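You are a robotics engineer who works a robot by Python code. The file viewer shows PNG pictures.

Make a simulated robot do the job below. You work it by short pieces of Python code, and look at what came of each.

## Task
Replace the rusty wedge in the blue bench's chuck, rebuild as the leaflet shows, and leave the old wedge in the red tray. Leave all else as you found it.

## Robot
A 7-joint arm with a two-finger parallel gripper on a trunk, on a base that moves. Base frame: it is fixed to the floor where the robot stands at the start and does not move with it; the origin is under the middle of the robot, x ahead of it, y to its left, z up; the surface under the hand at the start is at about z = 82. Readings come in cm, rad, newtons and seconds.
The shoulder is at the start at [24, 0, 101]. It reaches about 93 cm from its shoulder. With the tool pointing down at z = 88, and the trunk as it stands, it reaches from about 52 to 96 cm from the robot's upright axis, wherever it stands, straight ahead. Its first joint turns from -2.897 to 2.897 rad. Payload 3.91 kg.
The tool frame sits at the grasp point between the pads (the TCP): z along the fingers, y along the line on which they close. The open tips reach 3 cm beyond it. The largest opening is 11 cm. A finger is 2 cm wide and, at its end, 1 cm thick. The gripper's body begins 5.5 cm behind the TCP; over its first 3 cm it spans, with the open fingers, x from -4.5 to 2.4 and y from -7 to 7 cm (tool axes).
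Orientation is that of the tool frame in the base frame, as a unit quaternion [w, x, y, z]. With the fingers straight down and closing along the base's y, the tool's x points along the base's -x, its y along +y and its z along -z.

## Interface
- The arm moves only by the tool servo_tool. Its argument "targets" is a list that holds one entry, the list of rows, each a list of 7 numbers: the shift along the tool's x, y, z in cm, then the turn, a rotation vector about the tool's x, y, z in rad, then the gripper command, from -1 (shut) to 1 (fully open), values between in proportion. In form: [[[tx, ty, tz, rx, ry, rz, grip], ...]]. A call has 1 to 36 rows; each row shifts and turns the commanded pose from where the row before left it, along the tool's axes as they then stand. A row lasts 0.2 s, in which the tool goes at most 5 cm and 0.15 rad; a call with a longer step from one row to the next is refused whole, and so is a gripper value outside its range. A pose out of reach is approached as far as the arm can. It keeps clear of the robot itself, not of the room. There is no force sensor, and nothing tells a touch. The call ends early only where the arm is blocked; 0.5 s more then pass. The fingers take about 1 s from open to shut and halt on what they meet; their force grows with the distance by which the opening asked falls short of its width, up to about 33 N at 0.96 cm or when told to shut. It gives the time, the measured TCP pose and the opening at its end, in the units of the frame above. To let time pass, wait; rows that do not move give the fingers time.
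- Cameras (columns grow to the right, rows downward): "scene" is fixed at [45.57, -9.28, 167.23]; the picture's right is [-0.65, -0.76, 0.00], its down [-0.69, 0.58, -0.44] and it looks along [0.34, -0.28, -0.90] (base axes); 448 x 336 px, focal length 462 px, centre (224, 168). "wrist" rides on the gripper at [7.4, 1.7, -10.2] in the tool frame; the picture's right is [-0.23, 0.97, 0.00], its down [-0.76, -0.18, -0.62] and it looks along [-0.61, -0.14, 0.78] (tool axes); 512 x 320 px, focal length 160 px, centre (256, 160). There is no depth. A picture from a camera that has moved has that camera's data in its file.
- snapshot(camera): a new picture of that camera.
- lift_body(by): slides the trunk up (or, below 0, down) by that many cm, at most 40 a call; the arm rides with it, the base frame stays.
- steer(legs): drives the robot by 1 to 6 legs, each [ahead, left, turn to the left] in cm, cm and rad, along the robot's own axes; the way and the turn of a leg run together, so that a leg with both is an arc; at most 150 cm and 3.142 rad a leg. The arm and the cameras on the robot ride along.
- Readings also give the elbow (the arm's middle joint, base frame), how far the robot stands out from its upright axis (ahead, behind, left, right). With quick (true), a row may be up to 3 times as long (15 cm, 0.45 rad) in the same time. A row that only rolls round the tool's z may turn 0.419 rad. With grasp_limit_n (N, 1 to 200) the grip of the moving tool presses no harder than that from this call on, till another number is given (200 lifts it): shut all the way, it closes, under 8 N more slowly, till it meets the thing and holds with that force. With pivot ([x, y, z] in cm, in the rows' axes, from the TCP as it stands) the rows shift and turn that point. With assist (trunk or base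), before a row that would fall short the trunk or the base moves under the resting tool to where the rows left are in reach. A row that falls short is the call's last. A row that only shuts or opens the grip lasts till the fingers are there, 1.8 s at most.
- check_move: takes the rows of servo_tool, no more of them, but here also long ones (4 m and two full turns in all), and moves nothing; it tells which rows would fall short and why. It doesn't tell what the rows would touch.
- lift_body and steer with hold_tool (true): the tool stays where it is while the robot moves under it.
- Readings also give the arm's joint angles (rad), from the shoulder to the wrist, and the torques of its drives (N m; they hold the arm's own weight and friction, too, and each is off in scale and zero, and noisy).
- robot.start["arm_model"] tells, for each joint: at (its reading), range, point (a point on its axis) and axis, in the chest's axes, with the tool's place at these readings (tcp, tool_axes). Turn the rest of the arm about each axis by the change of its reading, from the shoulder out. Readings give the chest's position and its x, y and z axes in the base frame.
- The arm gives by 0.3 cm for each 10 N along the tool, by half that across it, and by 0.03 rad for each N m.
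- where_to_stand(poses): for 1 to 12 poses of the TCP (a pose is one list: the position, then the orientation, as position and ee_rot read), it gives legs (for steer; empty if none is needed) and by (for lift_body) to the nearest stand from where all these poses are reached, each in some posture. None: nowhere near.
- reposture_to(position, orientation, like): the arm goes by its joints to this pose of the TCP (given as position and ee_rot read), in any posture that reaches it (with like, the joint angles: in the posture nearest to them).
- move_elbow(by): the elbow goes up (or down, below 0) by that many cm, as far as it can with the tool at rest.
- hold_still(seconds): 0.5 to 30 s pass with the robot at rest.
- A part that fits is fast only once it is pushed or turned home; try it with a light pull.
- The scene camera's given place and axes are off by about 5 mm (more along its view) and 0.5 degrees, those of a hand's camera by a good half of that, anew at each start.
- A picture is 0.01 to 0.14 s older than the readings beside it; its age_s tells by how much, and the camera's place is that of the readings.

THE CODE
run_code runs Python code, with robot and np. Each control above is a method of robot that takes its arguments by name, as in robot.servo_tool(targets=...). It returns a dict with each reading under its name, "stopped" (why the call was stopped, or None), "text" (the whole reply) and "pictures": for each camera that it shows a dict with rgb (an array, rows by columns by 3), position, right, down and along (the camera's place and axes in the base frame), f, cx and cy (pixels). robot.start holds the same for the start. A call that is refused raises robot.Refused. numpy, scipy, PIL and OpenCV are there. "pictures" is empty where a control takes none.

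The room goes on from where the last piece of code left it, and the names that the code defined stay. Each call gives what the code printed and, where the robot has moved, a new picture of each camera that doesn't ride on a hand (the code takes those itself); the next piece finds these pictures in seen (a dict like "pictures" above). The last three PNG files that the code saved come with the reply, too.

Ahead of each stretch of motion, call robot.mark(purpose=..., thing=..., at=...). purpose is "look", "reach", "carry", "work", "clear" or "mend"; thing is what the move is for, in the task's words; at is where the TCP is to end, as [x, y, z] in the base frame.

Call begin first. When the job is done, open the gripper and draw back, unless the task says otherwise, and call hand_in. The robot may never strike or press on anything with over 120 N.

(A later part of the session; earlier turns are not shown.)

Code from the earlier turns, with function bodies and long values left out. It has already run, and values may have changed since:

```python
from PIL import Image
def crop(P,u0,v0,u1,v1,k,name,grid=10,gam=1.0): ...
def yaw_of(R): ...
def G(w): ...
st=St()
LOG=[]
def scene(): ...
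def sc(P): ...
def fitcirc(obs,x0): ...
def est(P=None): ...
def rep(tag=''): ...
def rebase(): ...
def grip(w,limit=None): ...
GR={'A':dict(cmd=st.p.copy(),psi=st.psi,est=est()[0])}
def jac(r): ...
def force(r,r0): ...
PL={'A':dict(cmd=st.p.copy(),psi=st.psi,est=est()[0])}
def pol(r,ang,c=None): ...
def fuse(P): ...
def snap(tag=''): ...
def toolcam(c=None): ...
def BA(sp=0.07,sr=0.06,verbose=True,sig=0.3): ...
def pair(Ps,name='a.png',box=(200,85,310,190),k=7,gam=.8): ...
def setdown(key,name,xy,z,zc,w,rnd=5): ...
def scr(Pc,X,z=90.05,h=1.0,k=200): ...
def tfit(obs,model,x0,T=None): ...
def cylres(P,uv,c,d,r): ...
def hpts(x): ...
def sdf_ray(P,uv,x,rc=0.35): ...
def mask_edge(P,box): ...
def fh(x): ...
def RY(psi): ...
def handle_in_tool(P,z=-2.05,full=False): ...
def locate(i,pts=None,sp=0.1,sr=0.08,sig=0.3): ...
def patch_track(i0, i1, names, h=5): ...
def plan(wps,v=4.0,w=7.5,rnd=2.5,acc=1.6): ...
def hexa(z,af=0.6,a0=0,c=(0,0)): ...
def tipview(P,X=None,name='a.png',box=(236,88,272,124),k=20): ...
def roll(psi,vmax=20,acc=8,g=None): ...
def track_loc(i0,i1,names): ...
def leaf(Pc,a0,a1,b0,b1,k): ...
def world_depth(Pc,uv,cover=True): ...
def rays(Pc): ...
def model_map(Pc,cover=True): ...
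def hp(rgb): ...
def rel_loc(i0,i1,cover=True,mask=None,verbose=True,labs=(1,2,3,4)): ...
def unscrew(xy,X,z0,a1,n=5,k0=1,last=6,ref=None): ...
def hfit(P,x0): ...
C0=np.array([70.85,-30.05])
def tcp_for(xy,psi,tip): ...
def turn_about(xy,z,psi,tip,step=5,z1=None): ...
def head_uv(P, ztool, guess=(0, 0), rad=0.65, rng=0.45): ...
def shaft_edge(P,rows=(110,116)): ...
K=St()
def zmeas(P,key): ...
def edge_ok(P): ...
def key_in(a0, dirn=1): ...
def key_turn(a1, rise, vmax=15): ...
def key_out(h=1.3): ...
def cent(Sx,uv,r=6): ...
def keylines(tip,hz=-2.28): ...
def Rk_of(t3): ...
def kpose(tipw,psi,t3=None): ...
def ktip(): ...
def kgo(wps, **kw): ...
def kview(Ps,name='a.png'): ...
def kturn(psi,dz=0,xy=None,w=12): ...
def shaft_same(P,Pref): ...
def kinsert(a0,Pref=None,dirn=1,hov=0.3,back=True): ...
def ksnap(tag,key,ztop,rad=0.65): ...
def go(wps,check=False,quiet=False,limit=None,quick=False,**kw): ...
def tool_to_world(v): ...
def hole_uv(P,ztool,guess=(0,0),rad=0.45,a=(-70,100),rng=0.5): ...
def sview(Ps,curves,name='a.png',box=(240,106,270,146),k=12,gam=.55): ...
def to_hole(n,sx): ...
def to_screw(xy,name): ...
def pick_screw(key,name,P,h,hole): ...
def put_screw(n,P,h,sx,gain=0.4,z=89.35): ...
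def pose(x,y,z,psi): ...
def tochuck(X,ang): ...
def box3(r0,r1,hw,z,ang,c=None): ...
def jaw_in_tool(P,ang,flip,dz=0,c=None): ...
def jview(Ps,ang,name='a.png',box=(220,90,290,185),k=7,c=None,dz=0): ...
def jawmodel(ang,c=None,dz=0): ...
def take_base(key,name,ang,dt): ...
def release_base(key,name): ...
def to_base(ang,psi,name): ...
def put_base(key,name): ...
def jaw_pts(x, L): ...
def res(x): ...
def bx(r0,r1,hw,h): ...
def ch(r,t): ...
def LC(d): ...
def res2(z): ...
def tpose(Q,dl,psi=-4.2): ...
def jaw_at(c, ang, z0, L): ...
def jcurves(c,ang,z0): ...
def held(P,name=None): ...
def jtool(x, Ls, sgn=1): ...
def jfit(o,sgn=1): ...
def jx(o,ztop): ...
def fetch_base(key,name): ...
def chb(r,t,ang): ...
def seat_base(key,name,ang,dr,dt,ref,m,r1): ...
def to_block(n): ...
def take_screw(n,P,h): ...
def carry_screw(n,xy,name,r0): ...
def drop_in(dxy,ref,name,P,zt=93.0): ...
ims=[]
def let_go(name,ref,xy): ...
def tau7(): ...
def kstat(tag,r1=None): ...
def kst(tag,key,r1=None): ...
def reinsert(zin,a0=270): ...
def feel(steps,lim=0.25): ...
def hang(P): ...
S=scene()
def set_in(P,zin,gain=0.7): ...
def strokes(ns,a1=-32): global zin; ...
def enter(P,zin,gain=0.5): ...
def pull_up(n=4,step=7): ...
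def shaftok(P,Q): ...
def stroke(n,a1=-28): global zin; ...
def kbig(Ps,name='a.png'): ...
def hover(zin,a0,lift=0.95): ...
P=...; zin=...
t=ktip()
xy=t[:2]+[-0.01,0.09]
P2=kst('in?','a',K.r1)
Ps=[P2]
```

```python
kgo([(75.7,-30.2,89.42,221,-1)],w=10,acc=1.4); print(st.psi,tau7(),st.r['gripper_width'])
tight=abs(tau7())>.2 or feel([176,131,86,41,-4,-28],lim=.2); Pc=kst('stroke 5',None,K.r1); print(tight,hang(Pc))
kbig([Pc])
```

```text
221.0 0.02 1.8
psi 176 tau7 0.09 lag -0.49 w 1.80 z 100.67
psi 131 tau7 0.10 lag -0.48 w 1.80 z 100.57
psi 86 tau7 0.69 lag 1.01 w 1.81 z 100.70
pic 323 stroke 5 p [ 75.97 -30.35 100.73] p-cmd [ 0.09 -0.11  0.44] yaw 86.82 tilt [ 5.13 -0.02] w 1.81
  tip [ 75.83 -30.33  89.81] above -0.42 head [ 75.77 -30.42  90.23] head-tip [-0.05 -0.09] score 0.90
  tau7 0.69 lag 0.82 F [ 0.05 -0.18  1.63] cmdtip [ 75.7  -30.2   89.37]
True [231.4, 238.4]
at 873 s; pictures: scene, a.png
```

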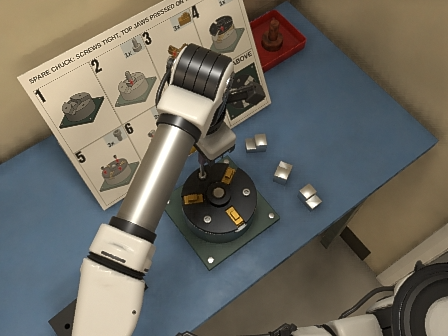

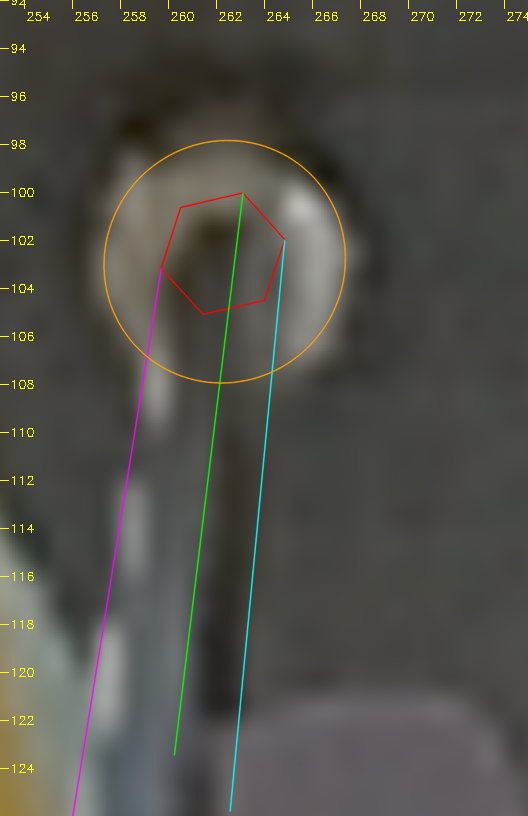

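```python
P=pull_up(5)
pair([LOG[322],P],box=(205,80,290,180),k=7,gam=.7)
```

```text
psi 79 tau7 0.78 lag 1.11 w 1.80 z 100.69
pic 324 tight? p [ 76.04 -30.38 100.64] p-cmd [ 0.15 -0.12  0.35] yaw 80.14 tilt [ 4.8  -0.42] w 1.8
[230.9, 233.3]
psi 72 tau7 0.90 lag 1.49 w 1.85 z 100.50
pic 325 tight? p [ 76.02 -30.41 100.61] p-cmd [ 0.15 -0.13  0.32] yaw 73.46 tilt [ 4.81 -1.35] w 1.85
[228.6, 236.8]
psi 65 tau7 0.96 lag 1.41 w 1.94 z 100.50
pic 326 tight? p [ 75.96 -30.41 100.57] p-cmd [ 0.09 -0.1   0.29] yaw 66.34 tilt [ 4.84 -1.69] w 1.94
[223.1, 228.6]
at 876 s; pictures: scene, a.png
```

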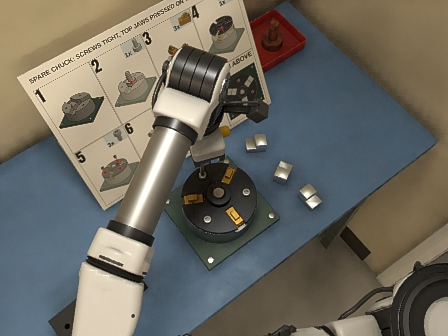

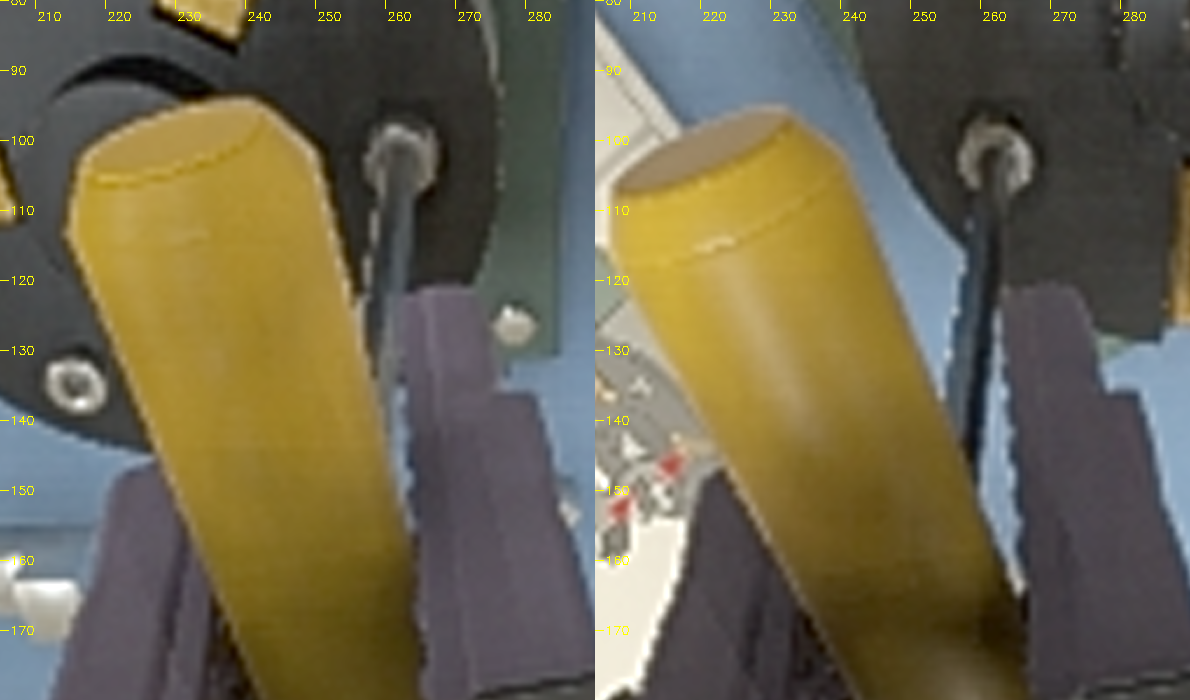

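```python
kturn(st.psi+8.5,0.05,w=6); P0=snap('eased'); print(hang(P0),tau7())
B=np.array([70.52,-8.58]); K.ztop=87.1; K.ref={}
robot.mark(purpose='carry',thing='hex key',at=[*kpose([*B,82.4],91.25)[0]])
t=ktip()
kgo([(*t[:2],90.7,st.psi,-1,.5),(75.5,-29,93,78,-1,1.5),(*B,92,91.25,-1),(*B,88.2,91.25,-1,1.2),(*B,87.35,91.25,-1,.4)],v=3,rnd=[.4,1.5,3,.3],acc=1.0); K.r1=st.r
P=ksnap('over bush',None,K.ztop,rad=0.6); print(hang(P)); kbig([P])
```

```text
pic 327 eased p [ 76.06 -30.42 100.58] p-cmd [ 0.18 -0.14  0.25] yaw 73.18 tilt [ 4.9  -0.99] w 1.78
[231.5, 238.8] 0.04
pic 328 over bush p [70.85 -8.63 98.41] p-cmd [ 0.15 -0.03  0.15] yaw 90.71 tilt [4.75 0.77] w 1.78
  tip [70.64 -8.53 87.5 ] above 0.40 head [70.53 -8.66 87.09] head-tip [-0.11 -0.13] score 0.92
[232.8, 240.5]
at 881 s; pictures: scene, a.png
```

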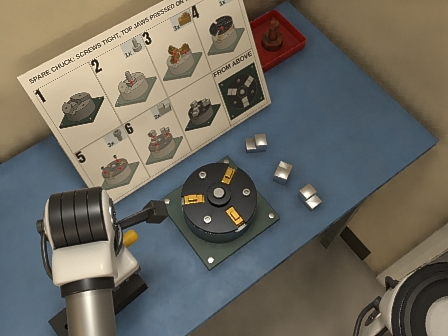

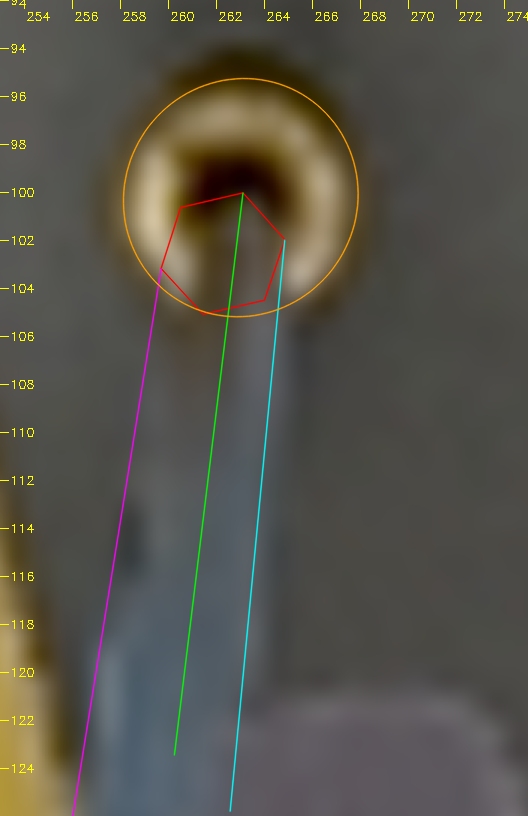

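```python
t=ktip(); xy=t[:2]+[-0.05,-0.13]
kgo([(*xy,t[2]-0.2,91.25,-1),(*xy,t[2]-0.95,91.25,-1)],v=.25,rnd=.05,acc=.3); P2=ksnap('in bush?',None,K.ztop,rad=0.6); F=force(st.r,K.r1); print(F); Ps=[P2]
if P2['tw'][2]<86.8:
    off=P2['tw'][2]-ktip()[2]
    kgo([(*xy,83.2-off,91.25,-1,.9),(*xy,82.4-off,91.25,-1,.3)],rnd=.2,acc=.4); P3=snap('key home'); print(force(st.r,K.r1)); 
    pair([LOG[24],P3],box=(190,70,310,190),k=6)
else: kbig(Ps)
```

```text
pic 329 in bush? p [70.83 -8.79 97.52] p-cmd [ 0.18 -0.06  0.21] yaw 90.71 tilt [4.78 0.82] w 1.78
  tip [70.62 -8.68 86.61] above -0.49 head [70.49 -8.67 87.09] head-tip [-0.13  0.01] score 0.94
[ 0.01  0.31 -0.51]
pic 330 key home p [70.84 -8.74 93.34] p-cmd [ 0.19 -0.02  0.24] yaw 90.77 tilt [4.93 0.3 ] w 1.78
[-0.25  1.06  0.55]
at 885 s; pictures: scene, a.png
```

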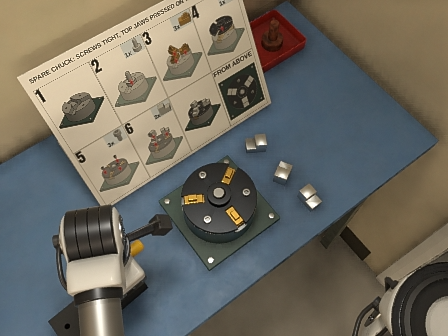

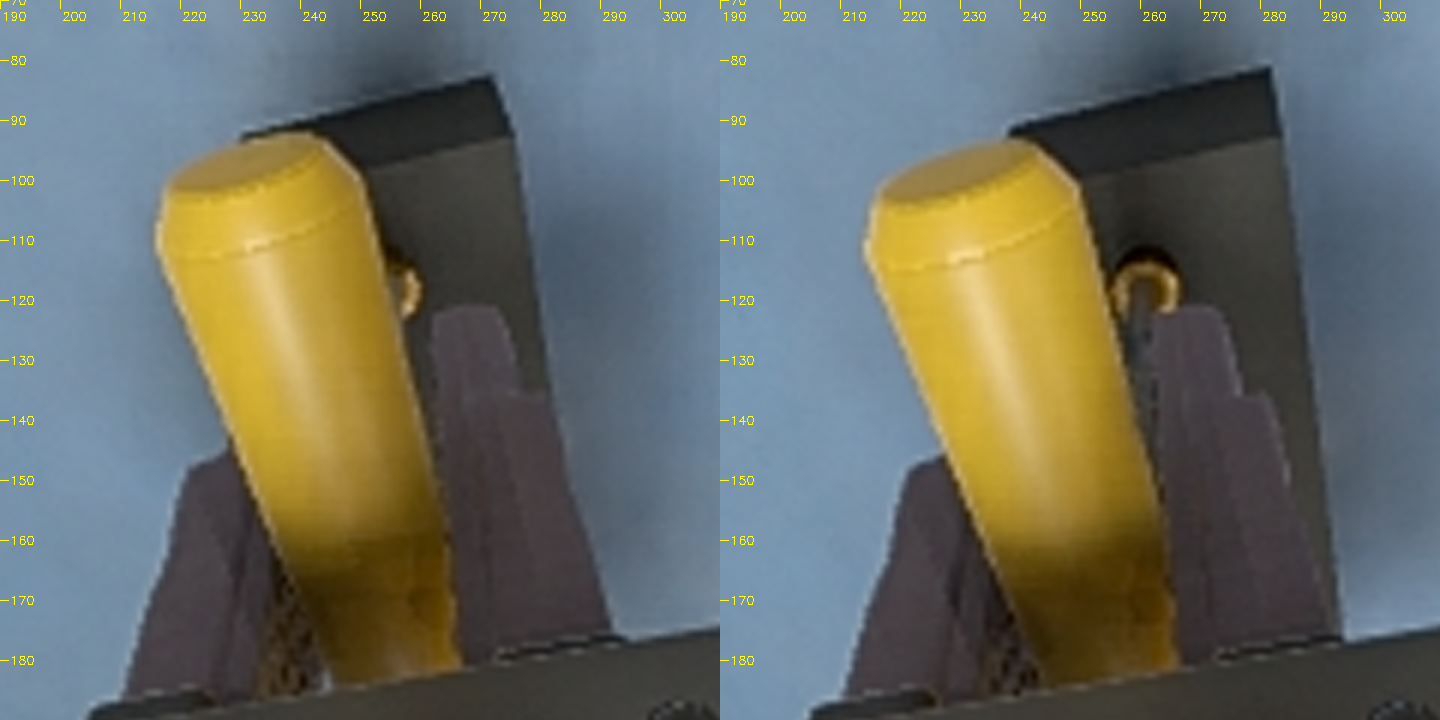

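```python
robot.mark(purpose='clear',thing='hex key',at=[*st.p[:2],102])
grip(3.8); P=snap('key released')
for i in range(0,21): print(i,LOG[i]['tag'],np.round(LOG[i]['p'],2),np.round(LOG[i]['cmd'],2),'psi %.1f'%LOG[i]['psi'],LOG[i]['w'])
for k in 'ACB': print(k,GR.get(k),PL.get(k))
ims=[[crop(LOG[i],205,75,300,190,5,None,gam=.7) for i in row] for row in ([4,5,PL['A']['rel']],[11,12,PL['C']['rel']],[16,17,PL['B']['rel']])]
Image.fromarray(np.vstack([np.hstack(r) for r in ims])).save('a.png')
S=scene(); crop(S,235,120,335,220,9,'b.png',gam=.8)
```

```text
pic 331 key released p [70.84 -8.75 93.34] p-cmd [ 0.19 -0.02  0.23] yaw 90.76 tilt [4.94 0.29] w 3.79
Traceback (most recent call last):
  File "code212", line 4, in <module>
    for i in range(0,21): print(i,LOG[i]['tag'],np.round(LOG[i]['p'],2),np.round(LOG[i]['cmd'],2),'psi %.1f'%LOG[i]['psi'],LOG[i]['w'])
                                                                                 ~~~~~~^^^^^^^
KeyError: 'cmd'
at 885 s; pictures: scene
```

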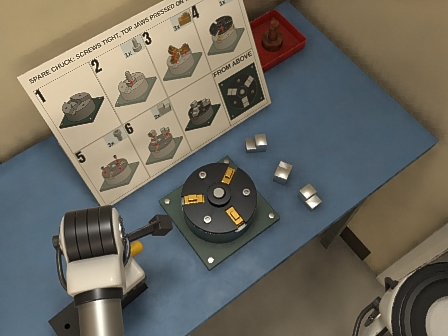

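```python
for i in range(0,21): Q=LOG[i]; print(i,Q.get('tag'),np.round(Q.get('p',0),2),np.round(Q.get('cmd',0),2),Q.get('psi'),Q.get('w'))
for k in 'ACB': print(k,GR.get(k),PL.get(k))
ims=[[crop(LOG[i],205,75,300,190,5,None,gam=.7) for i in row] for row in ([4,5,8],[11,12,14],[16,17,20])]
Image.fromarray(np.vstack([np.hstack(r) for r in ims])).save('a.png')
S=scene(); crop(S,235,120,335,220,9,'b.png',gam=.8)
```

```text
0 start [ 54.79  -9.23 103.15] 0 None 11.0
1 approach A [ 63.69 -27.48 102.01] 0 None 8.4
2 above A [ 65.83 -30.02  96.96] 0 None 4.57
3 at A open [ 65.63 -29.51  92.96] 0 None 4.38
4 A gripped [ 65.75 -29.68  92.94] 0 None 2.56
5 A pulled [ 65.75 -29.7   95.56] 0 None 2.56
6 A over table [ 60.45 -45.09  86.51] 0 None 2.56
7 A on table [ 60.63 -44.98  85.51] 0 None 2.56
8 A on table [ 60.63 -44.85  85.35] 0 None 2.56
9 A released [ 60.49 -45.01  85.01] 0 None 4.39
10 above C [ 72.85 -34.51  96.93] 0 None 4.39
11 C gripped [ 73.03 -34.52  92.93] [ 72.97 -34.45  92.8 ] 115.8 2.58
12 C pulled [ 73.06 -34.36  95.53] [ 72.97 -34.45  95.3 ] 115.8 2.58
13 C down [ 68.41 -45.13  85.49] [ 68.5 -45.   85. ] 115.8 2.58
14 C released [ 68.51 -44.99  85.27] [ 68.5 -45.   85. ] 115.8 3.97
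15 above B [ 73.58 -25.77  96.92] [ 73.55 -26.05  96.8 ] 55.8 4.39
16 B gripped [ 73.47 -25.87  93.03] [ 73.5 -26.   92.8] 55.8 2.58
17 B pulled [ 73.35 -26.05  95.48] [ 73.5 -26.   95.3] 55.8 2.49
18 B lifted [ 73.48 -25.91  98.16] [ 73.5 -26.   98. ] 55.8 2.49
19 B down [ 76.72 -45.08  87.01] [ 76.5  -45.    86.65] 55.8 2.49
20 B released [ 76.8  -45.    86.86] [ 76.5  -45.    86.65] 55.8 3.99
A {'cmd': array([ 65.72, -29.76,  92.8 ]), 'psi': np.float64(-4.2), 'est': array([ 65.76, -29.74,  92.95]), 'pic': 4} {'cmd': array([ 60.5 , -45.  ,  84.85]), 'psi': np.float64(-4.2), 'est': array([ 60.63, -44.91,  85.35]), 'pic': 8, 'rel': 9}
C {'cmd': array([ 72.97, -34.45,  92.8 ]), 'psi': np.float64(115.8), 'est': array([ 73.03, -34.52,  92.93]), 'pic': 11} {'cmd': array([ 68.5, -45. ,  85. ]), 'psi': np.float64(115.8), 'est': array([ 68.41, -45.13,  85.49]), 'pic': 13, 'rel': 14}
B {'cmd': array([ 73.5, -26. ,  92.8]), 'psi': np.float64(55.8), 'est': array([ 73.47, -25.87,  93.03]), 'pic': 16} {'cmd': array([ 76.5 , -45.  ,  86.65]), 'psi': np.float64(55.8), 'est': array([ 76.72, -45.08,  87.01]), 'pic': 19, 'rel': 20}
at 885 s; pictures: a.png, b.png
```

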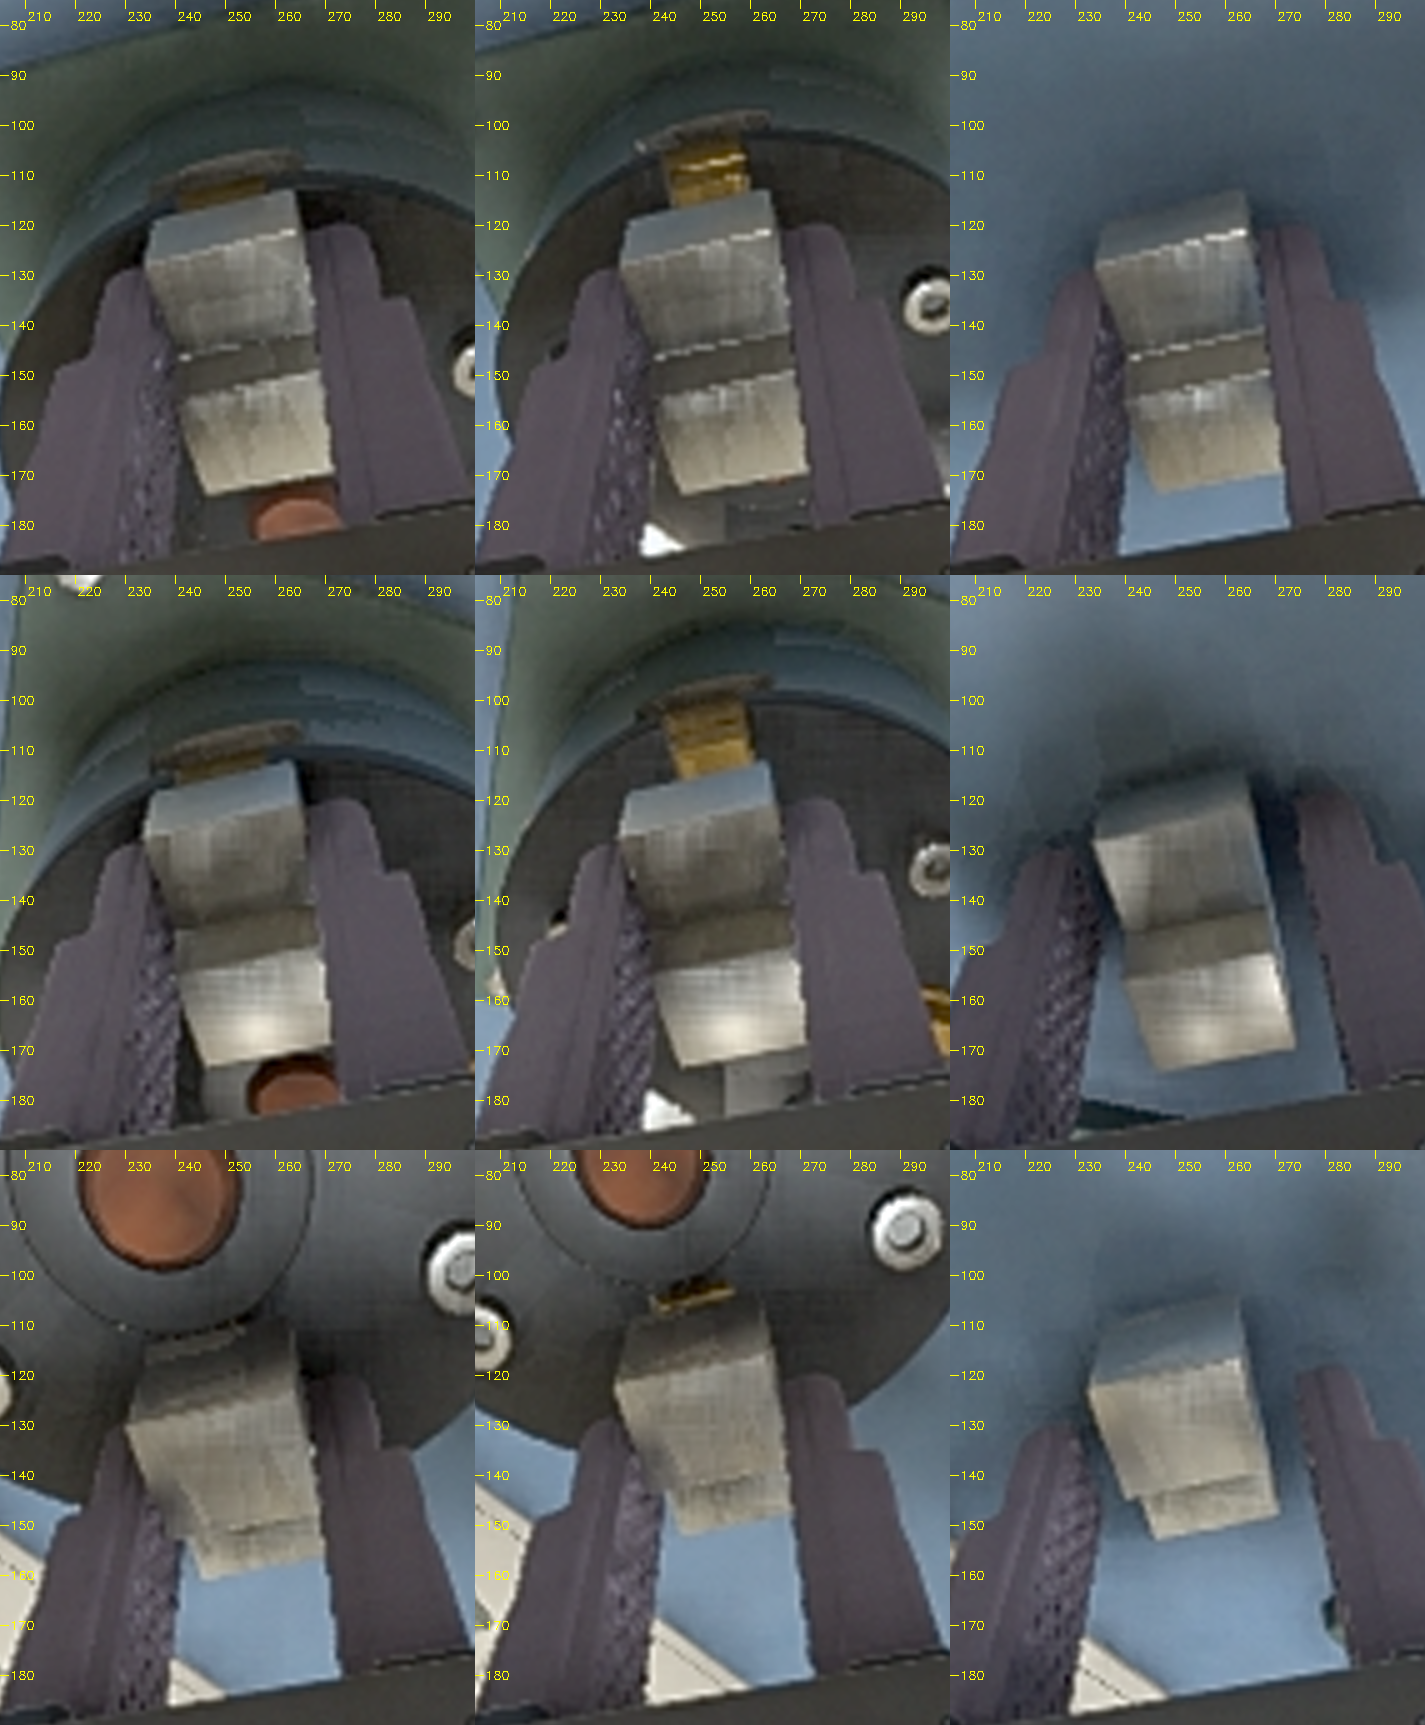

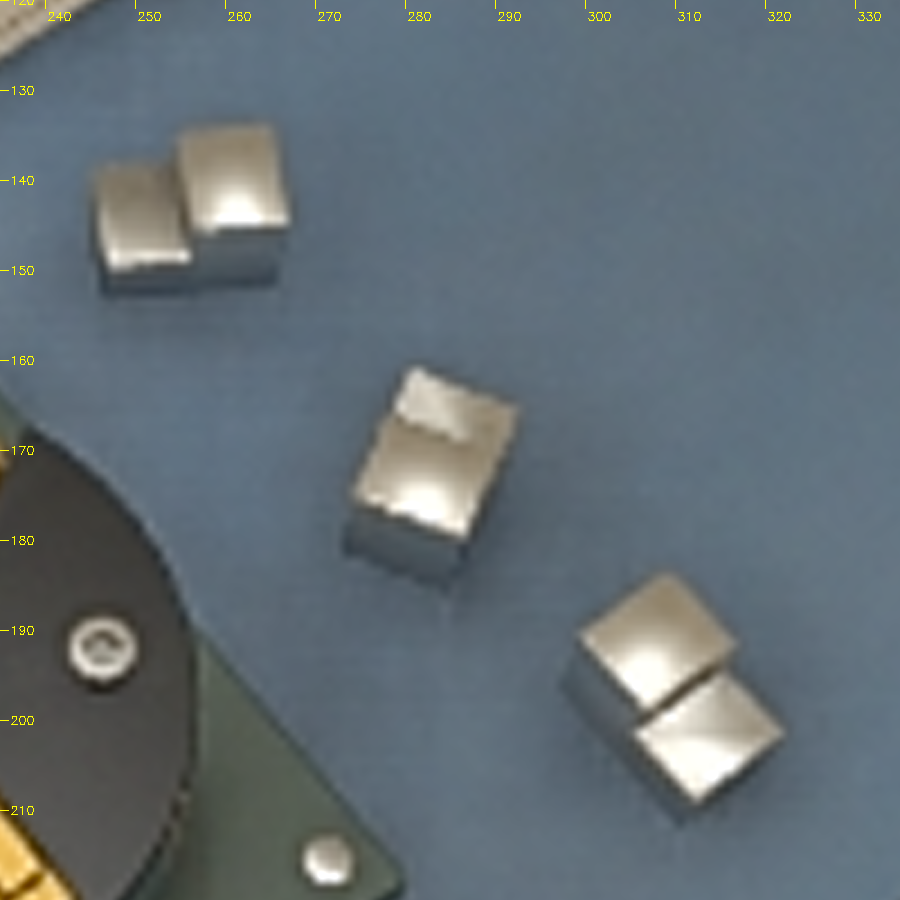

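```python
TJ={'C':(np.array([68.47,-45.05]),115.8,-64.2,11,12,'right top jaw'),'B':(np.array([76.75,-45.03]),55.8,55.8,16,17,'left top jaw'),'A':(np.array([60.58,-44.92]),-4.2,175.8,4,5,'near top jaw')}
c,psi,ang,ref,refup,name=TJ['C']
robot.mark(purpose='reach',thing=name,at=[*c,85.4])
up=st.p+st.R.apply([0,0,-8.5])
go([(*up,st.psi,G(3.8),2),(70,-22,101.5,100,G(4.0)),(*c,97,psi,G(4.0)),(*c,89.5,psi,G(4.0),1.8),(*c,85.5,psi,G(3.8),.7)],rnd=[1.5,4,4,.6],acc=1.2); r0=st.r
P=snap('at C')
pair([LOG[ref],P],box=(215,100,290,185),k=9,gam=.7)
```

```text
t 891.2 pos [ 68.62 -45.17  85.59] d [ 0.15 -0.12  0.09] yaw 115.42 tilt [-0.11  0.47] w 3.79 stop None
   q [-0.69  1.73  1.76  2.27  1.57  1.33 -0.44] tau [-0.1  12.03 -7.77  0.35 -0.05  0.    0.06] elb [64.97, -10.47, 114.95] chest [25.24, -30.62, 109.81]
pic 332 at C p [ 68.62 -45.14  85.64] p-cmd [ 0.15 -0.09  0.14] yaw 115.51 tilt [-0.22  0.27] w 3.79
at 891 s; pictures: scene, a.png
```

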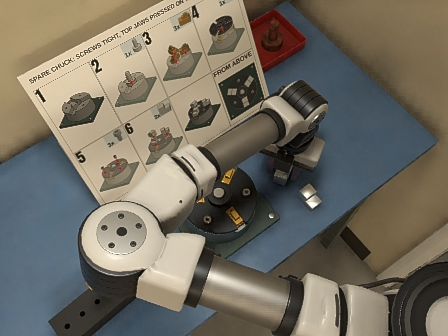

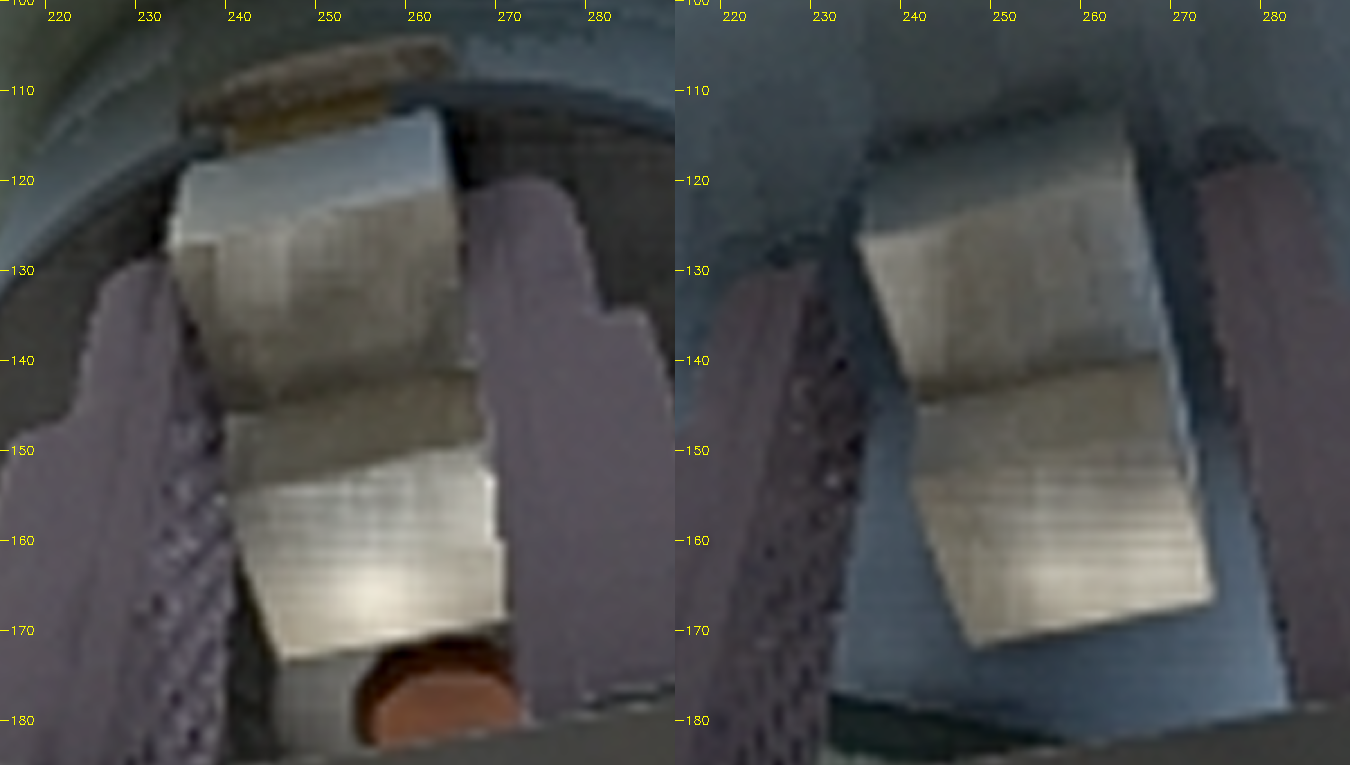

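```python
def carry_top(key,dy,dz=0,dx=0):
    c,psi,ang,ref,refup,name=TJ[key]
    go([(*(st.p[:2]+tool_to_world([dx,dy])),st.p[2]+dz,psi,G(3.1))],v=.3,acc=.4,quiet=True); r0=st.r
    grip(None); P1=snap(key+' regripped'); print(force(st.r,r0))
    e=LOG[ref]['p']; robot.mark(purpose='carry',thing=name,at=[*e])
    u=chb(1,0,ang)-C0; zt=95.6 if key!='B' else 96.8
    go([(*st.p[:2],zt-1,psi,-1,2),(*(e[:2]+0.25*u),zt,psi,-1),(*e[:2],94.3,psi,-1,.6)],rnd=[4.5,.9],v=3,acc=.7,quiet=True)
    P=snap(key+' over tenon'); i=len(LOG)-1
    p0,R0_=rel_loc(ref,ref); p1,R1_=rel_loc(ref,i); print('hand, chuck frame: then',tochuck(p0,ang),'now',tochuck(p1,ang))
    p2,R2_=rel_loc(refup,refup,verbose=False); p3,R3_=rel_loc(refup,i); print('   via the pulled picture: then',tochuck(p2,ang),'now',tochuck(p3,ang))
    pair([LOG[ref],P1,P],box=(220,95,285,182),k=8,gam=.7); return P1,P
P1,P=carry_top('C',0.15); r1=st.r
```

```text
pic 333 C regripped p [ 68.46 -45.14  85.68] p-cmd [ 0.12 -0.02  0.18] yaw 115.38 tilt [-0.13  0.3 ] w 2.54
[-0.12 -0.48  1.04]
pic 334 C over tenon p [ 73.42 -34.51  94.61] p-cmd [0.39 0.01 0.31] yaw 115.50 tilt [-0.16  0.46] w 2.54
11 C gripped n [  0 134  12   9] med 0.01 tcp [73.011, -34.579, 92.906] yaw 115.74 tilt [-0.09 -0.13] tip [ 72.99 -34.6   81.71]
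334 C over tenon n [  0 117  10   7] med 0.04 tcp [73.425, -34.591, 94.567] yaw 115.45 tilt [-0.33  0.37] tip [ 73.36 -34.52  83.37]
hand, chuck frame: then [ 5.02 -0.03] now [5.21 0.34]
334 C over tenon n [  0 135   9   6] med 0.05 tcp [73.45, -34.619, 94.588] yaw 115.42 tilt [-0.15  0.46] tip [ 73.42 -34.53  83.39]
   via the pulled picture: then [4.88 0.09] now [5.25 0.35]
at 896 s; pictures: scene, a.png
```

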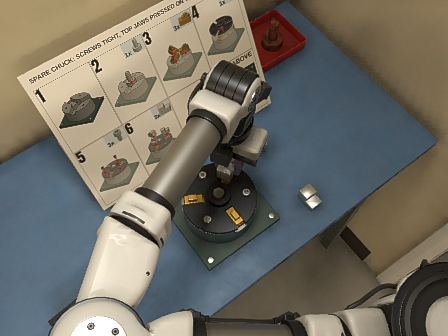

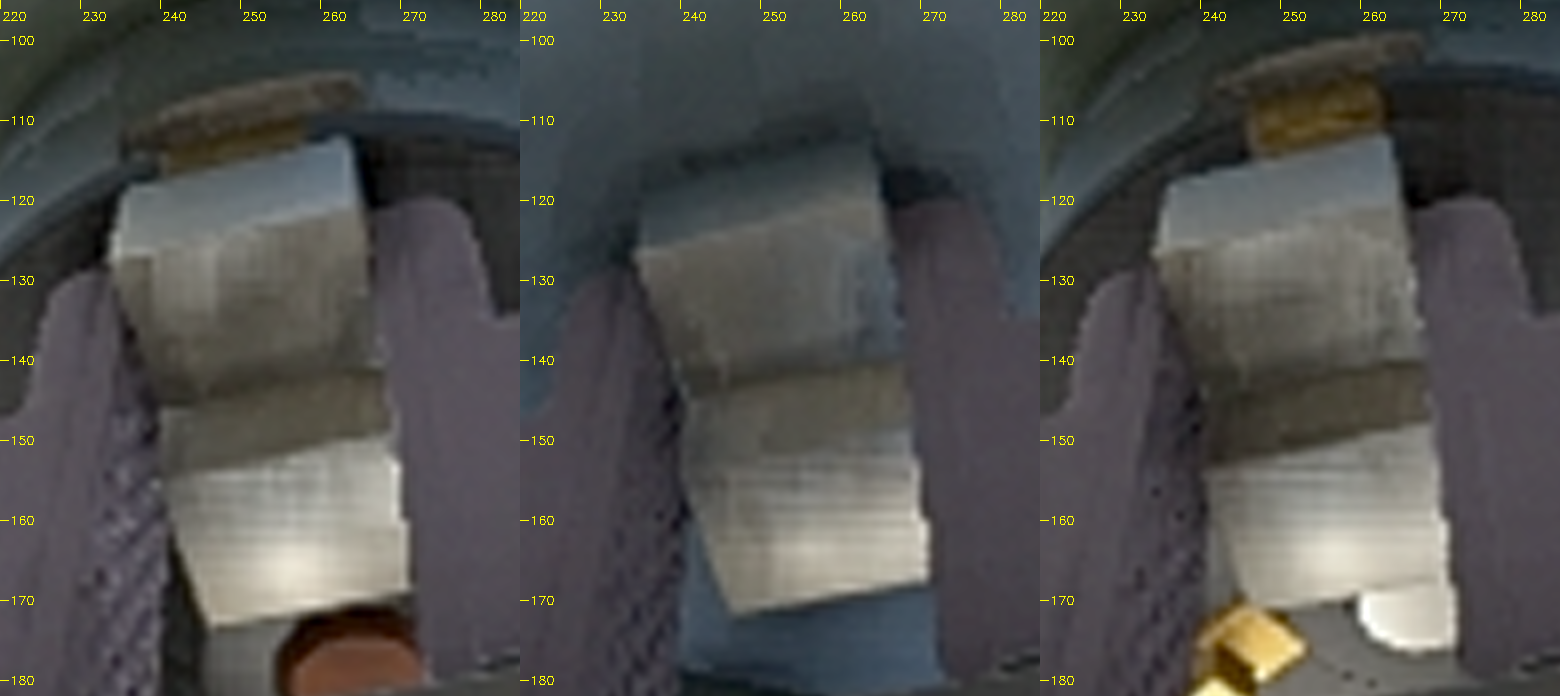

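```python
def where(key,tag):
    c,psi,ang,ref,refup,name=TJ[key]; P=snap(tag); p1,R1_=rel_loc(ref,len(LOG)-1,verbose=False); P['rt']=tochuck(p1+R1_.apply([0,0,3]),ang); P['z']=p1[2]
    print('   r,t',P['rt'],'z %.2f'%p1[2],'yaw %.2f'%yaw_of(R1_),'F',force(st.r,r1),'cmd z %.2f'%st.p[2]); return P
def nudge(key,dr,dt,dz,v=.25,dpsi=0):
    ang=TJ[key][2]; q=st.p[:2]+(chb(dr,dt,ang)-C0); go([(*q,st.p[2]+dz,st.psi+dpsi,-1)],v=v,acc=.3,quiet=True)
nudge('C',-0.15,-0.3,-0.35,dpsi=0.3); P=where('C','C low')
```

```text
pic 335 C low p [ 73.01 -34.64  94.22] p-cmd [ 0.31 -0.12  0.27] yaw 115.41 tilt [-0.12  0.26] w 2.54
   r,t [ 4.96 -0.05] z 94.23 yaw 115.45 F [-0.18 -0.02  1.43] cmd z 93.95
at 897 s; pictures: scene
```

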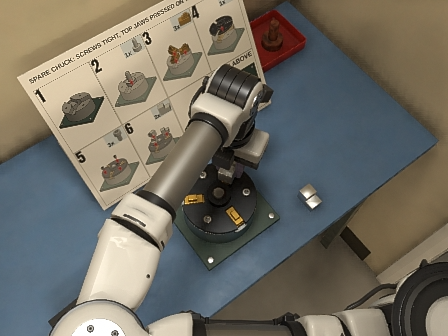

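```python
robot.mark(purpose='work',thing='right top jaw',at=[*st.p[:2],93.2])
r1=st.r
nudge('C',0.07,0.02,-0.55); P=where('C','C on tenon')
if P['z']<93.85:
    nudge('C',0,0,-0.5); P=where('C','C press')
pair([LOG[11],P],box=(220,95,285,182),k=9,gam=.7)
```

```text
pic 336 C on tenon p [ 72.91 -34.55  93.53] p-cmd [0.17 0.02 0.13] yaw 115.92 tilt [-0.01  0.31] w 2.54
   r,t [ 5.   -0.09] z 93.56 yaw 115.95 F [ 1.   -0.63 -2.02] cmd z 93.40
pic 337 C press p [ 73.   -34.58  93.37] p-cmd [ 0.26 -0.    0.47] yaw 115.99 tilt [-0.03  0.39] w 2.54
   r,t [ 5.   -0.08] z 93.27 yaw 115.96 F [-0.3   0.    4.58] cmd z 92.90
at 899 s; pictures: scene, a.png
```

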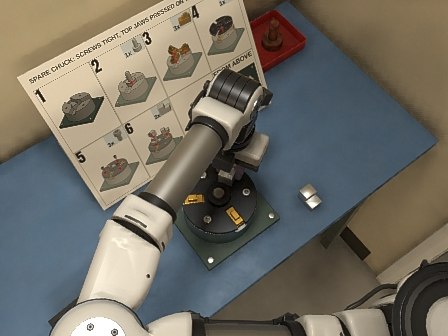

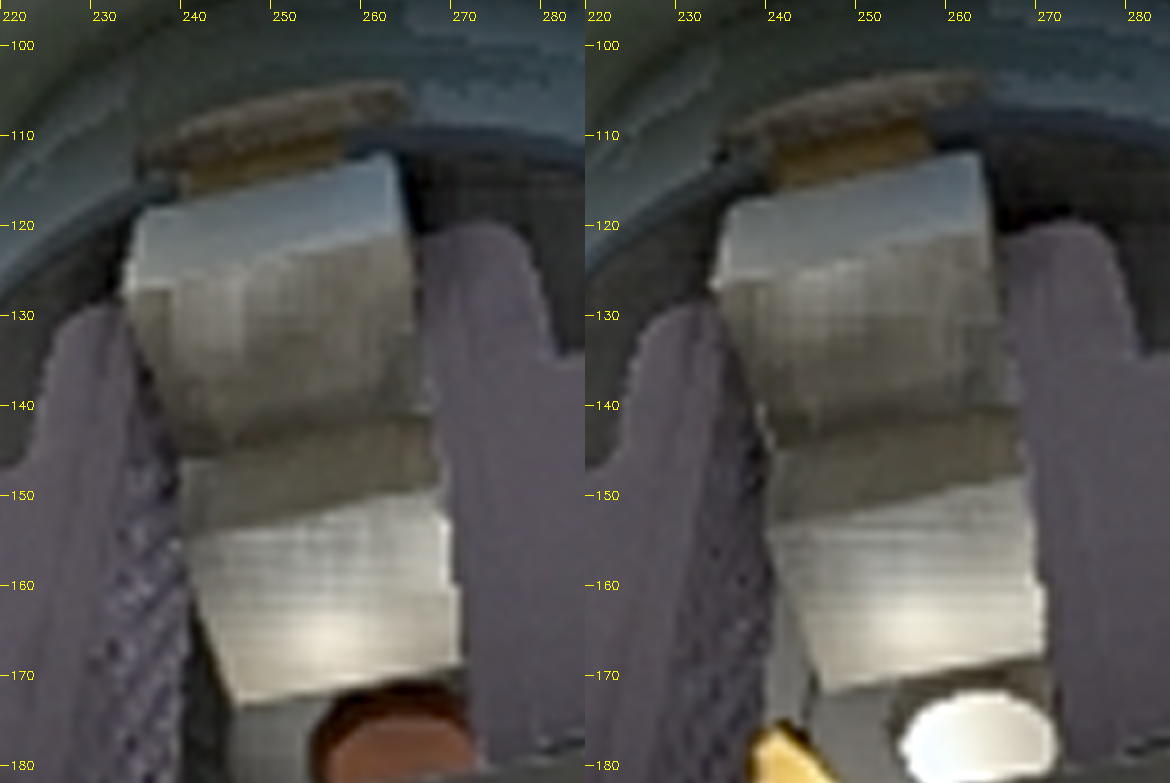

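```python
Ps=[P]
for k in range(3):
    nudge('C',0,0,-0.4,v=.3); P=where('C','C press'); Ps.append(P)
    if force(st.r,r1)[2]>28: break
pair(Ps,box=(225,98,280,178),k=7,gam=.7)
```

```text
pic 338 C press p [ 72.91 -34.64  93.23] p-cmd [ 0.16 -0.07  0.73] yaw 115.94 tilt [-0.08  0.31] w 2.54
   r,t [ 5.03 -0.08] z 93.19 yaw 115.95 F [ 1.67 -1.06 13.02] cmd z 92.50
pic 339 C press p [ 72.91 -34.65  93.22] p-cmd [ 0.17 -0.07  1.12] yaw 115.92 tilt [-0.06  0.34] w 2.54
   r,t [ 5.03 -0.07] z 93.19 yaw 115.95 F [ 1.73 -0.24 21.59] cmd z 92.10
pic 340 C press p [ 72.97 -34.64  93.18] p-cmd [ 0.23 -0.07  1.48] yaw 115.81 tilt [0.29 0.33] w 2.55
   r,t [ 5.04 -0.06] z 93.18 yaw 115.92 F [ 1.85  1.06 32.06] cmd z 91.70
at 901 s; pictures: scene, a.png
```

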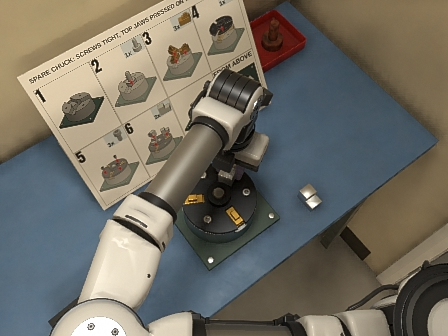

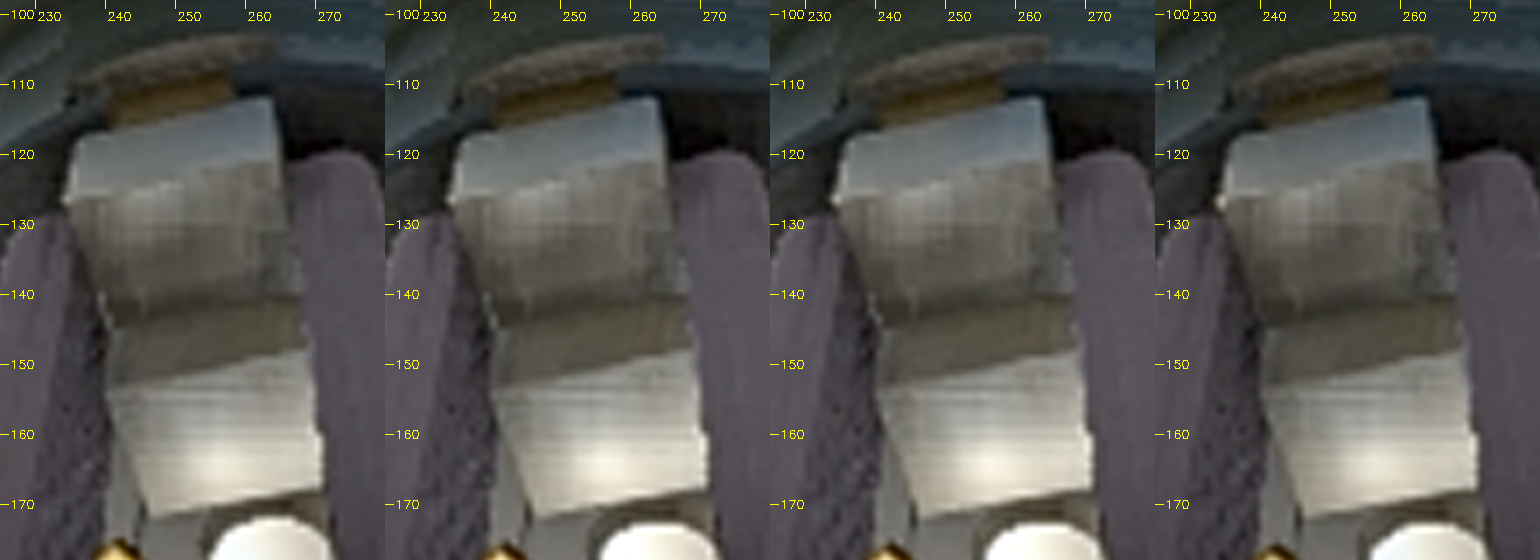

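```python
nudge('C',0,0,93.35-st.p[2],v=.5); P=where('C','C pull')
if force(st.r,r1)[2]>-5.5 and P['z']<93.35:
    nudge('C',0,0,0.2,v=.2); P=where('C','C pull')
```

```text
pic 341 C pull p [ 72.93 -34.64  93.28] p-cmd [ 0.18 -0.06 -0.07] yaw 115.95 tilt [0.21 0.13] w 2.54
   r,t [ 5.02 -0.08] z 93.21 yaw 116.02 F [  5.24  -0.69 -13.1 ] cmd z 93.35
at 902 s; pictures: scene
```

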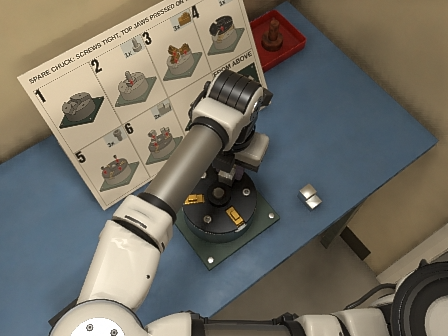

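```python
nudge('C',0,0,0.17,v=.2); P=where('C','C pull')
```

```text
pic 342 C pull p [ 73.   -34.7   93.82] p-cmd [ 0.26 -0.12  0.3 ] yaw 115.91 tilt [0.16 0.36] w 2.54
   r,t [ 5.04 -0.12] z 93.72 yaw 116.01 F [ 2.5   0.77 -2.77] cmd z 93.52
at 903 s; pictures: scene
```

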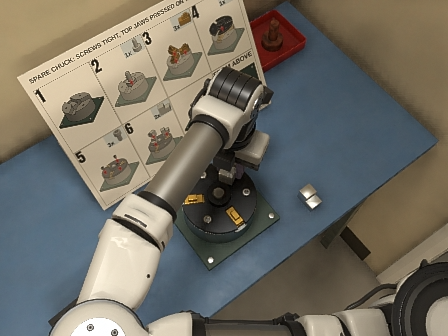

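```python
robot.mark(purpose='mend',thing='right top jaw',at=[*st.p[:2],93.2])
q=st.p[:2].copy()
go([(*q,94.15,st.psi,-1)],v=.35,acc=.4,quiet=True); P=where('C','C clear')
d=np.array([5.02,-0.06])-P['rt']; nudge('C',*(0.7*d*(np.abs(d)>.06)),93.3-st.p[2]); r1=st.r; P=where('C','C on tenon')
if P['z']<93.8:
    robot.mark(purpose='work',thing='right top jaw',at=[*st.p[:2],93.2])
    for z in (92.9,92.7,92.5,91.9):
        nudge('C',0,0,z-st.p[2],v=.3); P=where('C','C press')
```

```text
pic 343 C clear p [ 72.87 -34.56  94.38] p-cmd [0.13 0.02 0.23] yaw 115.99 tilt [-0.07  0.35] w 2.54
   r,t [ 4.99 -0.15] z 94.27 yaw 115.97 F [ 0.55 -0.13 -2.71] cmd z 94.15
pic 344 C on tenon p [ 72.96 -34.65  93.63] p-cmd [ 0.16 -0.1   0.33] yaw 115.97 tilt [-0.06  0.39] w 2.54
   r,t [ 5.01 -0.12] z 93.58 yaw 115.98 F [-0. -0. -0.] cmd z 93.30
pic 345 C press p [ 72.98 -34.57  93.35] p-cmd [ 0.18 -0.03  0.45] yaw 116.06 tilt [-0.04  0.28] w 2.54
   r,t [ 4.99 -0.06] z 93.27 yaw 115.95 F [0.23 1.19 3.  ] cmd z 92.90
pic 346 C press p [ 72.99 -34.57  93.17] p-cmd [ 0.19 -0.02  0.47] yaw 115.91 tilt [0.17 0.34] w 2.54
   r,t [ 5.02 -0.07] z 93.20 yaw 115.97 F [0.44 1.14 5.42] cmd z 92.70
pic 347 C press p [ 72.98 -34.57  93.17] p-cmd [ 0.18 -0.02  0.67] yaw 115.92 tilt [0.21 0.34] w 2.54
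   r,t [ 5.03 -0.08] z 93.17 yaw 116.00 F [ 0.14  2.1  11.83] cmd z 92.50
pic 348 C press p [ 72.98 -34.57  93.17] p-cmd [ 0.18 -0.02  1.27] yaw 115.91 tilt [0.29 0.34] w 2.54
   r,t [ 5.03 -0.08] z 93.17 yaw 115.98 F [ 1.82  2.06 26.55] cmd z 91.90
at 907 s; pictures: scene
```

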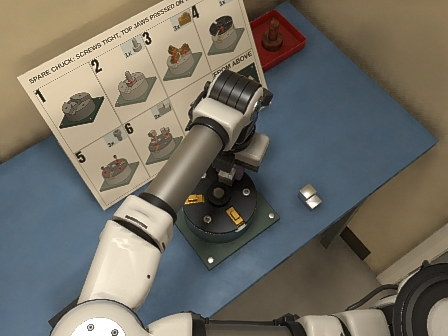

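```python
nudge('C',0,0,93.15-st.p[2],v=.4); P=where('C','C pull')
```

```text
pic 349 C pull p [ 72.99 -34.58  93.17] p-cmd [ 0.19 -0.03  0.02] yaw 115.91 tilt [0.12 0.41] w 2.54
   r,t [ 5.03 -0.08] z 93.17 yaw 115.99 F [ 2.71  0.68 -6.2 ] cmd z 93.15
at 909 s; pictures: scene
```

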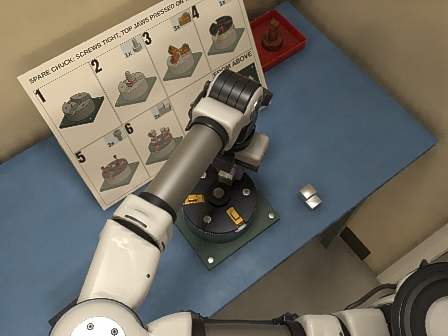

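```python
def to_top(key,prev):
    robot.mark(purpose='clear',thing=TJ[prev][5],at=[*st.p[:2],97])
    go([(*st.p[:2],st.p[2]-0.15,st.psi,-1)],v=.3,acc=.5,quiet=True); grip(3.9); Pr=snap(prev+' released on chuck')
    c,psi,ang,ref,refup,name=TJ[key]; robot.mark(purpose='reach',thing=name,at=[*c,85.6])
    go([(*st.p[:2],98,st.psi,G(3.9),2),(*c,97,psi,G(4.0)),(*c,89.5,psi,G(4.0),1.8),(*c,85.5,psi,G(3.8),.7)],rnd=[1.2,4,.6],acc=1.2,quiet=True)
    P=snap('at '+key); pair([Pr,LOG[ref],P],box=(220,100,285,182),k=8,gam=.7); return P
P=to_top('B','C')
```

```text
pic 350 C released on chuck p [ 73.1  -34.63  93.33] p-cmd [ 0.3  -0.09  0.33] yaw 115.92 tilt [-0.07  0.31] w 3.88
pic 351 at B p [ 76.8  -45.11  85.7 ] p-cmd [ 0.05 -0.08  0.2 ] yaw 55.61 tilt [0.15 0.23] w 3.88
at 915 s; pictures: scene, a.png
```

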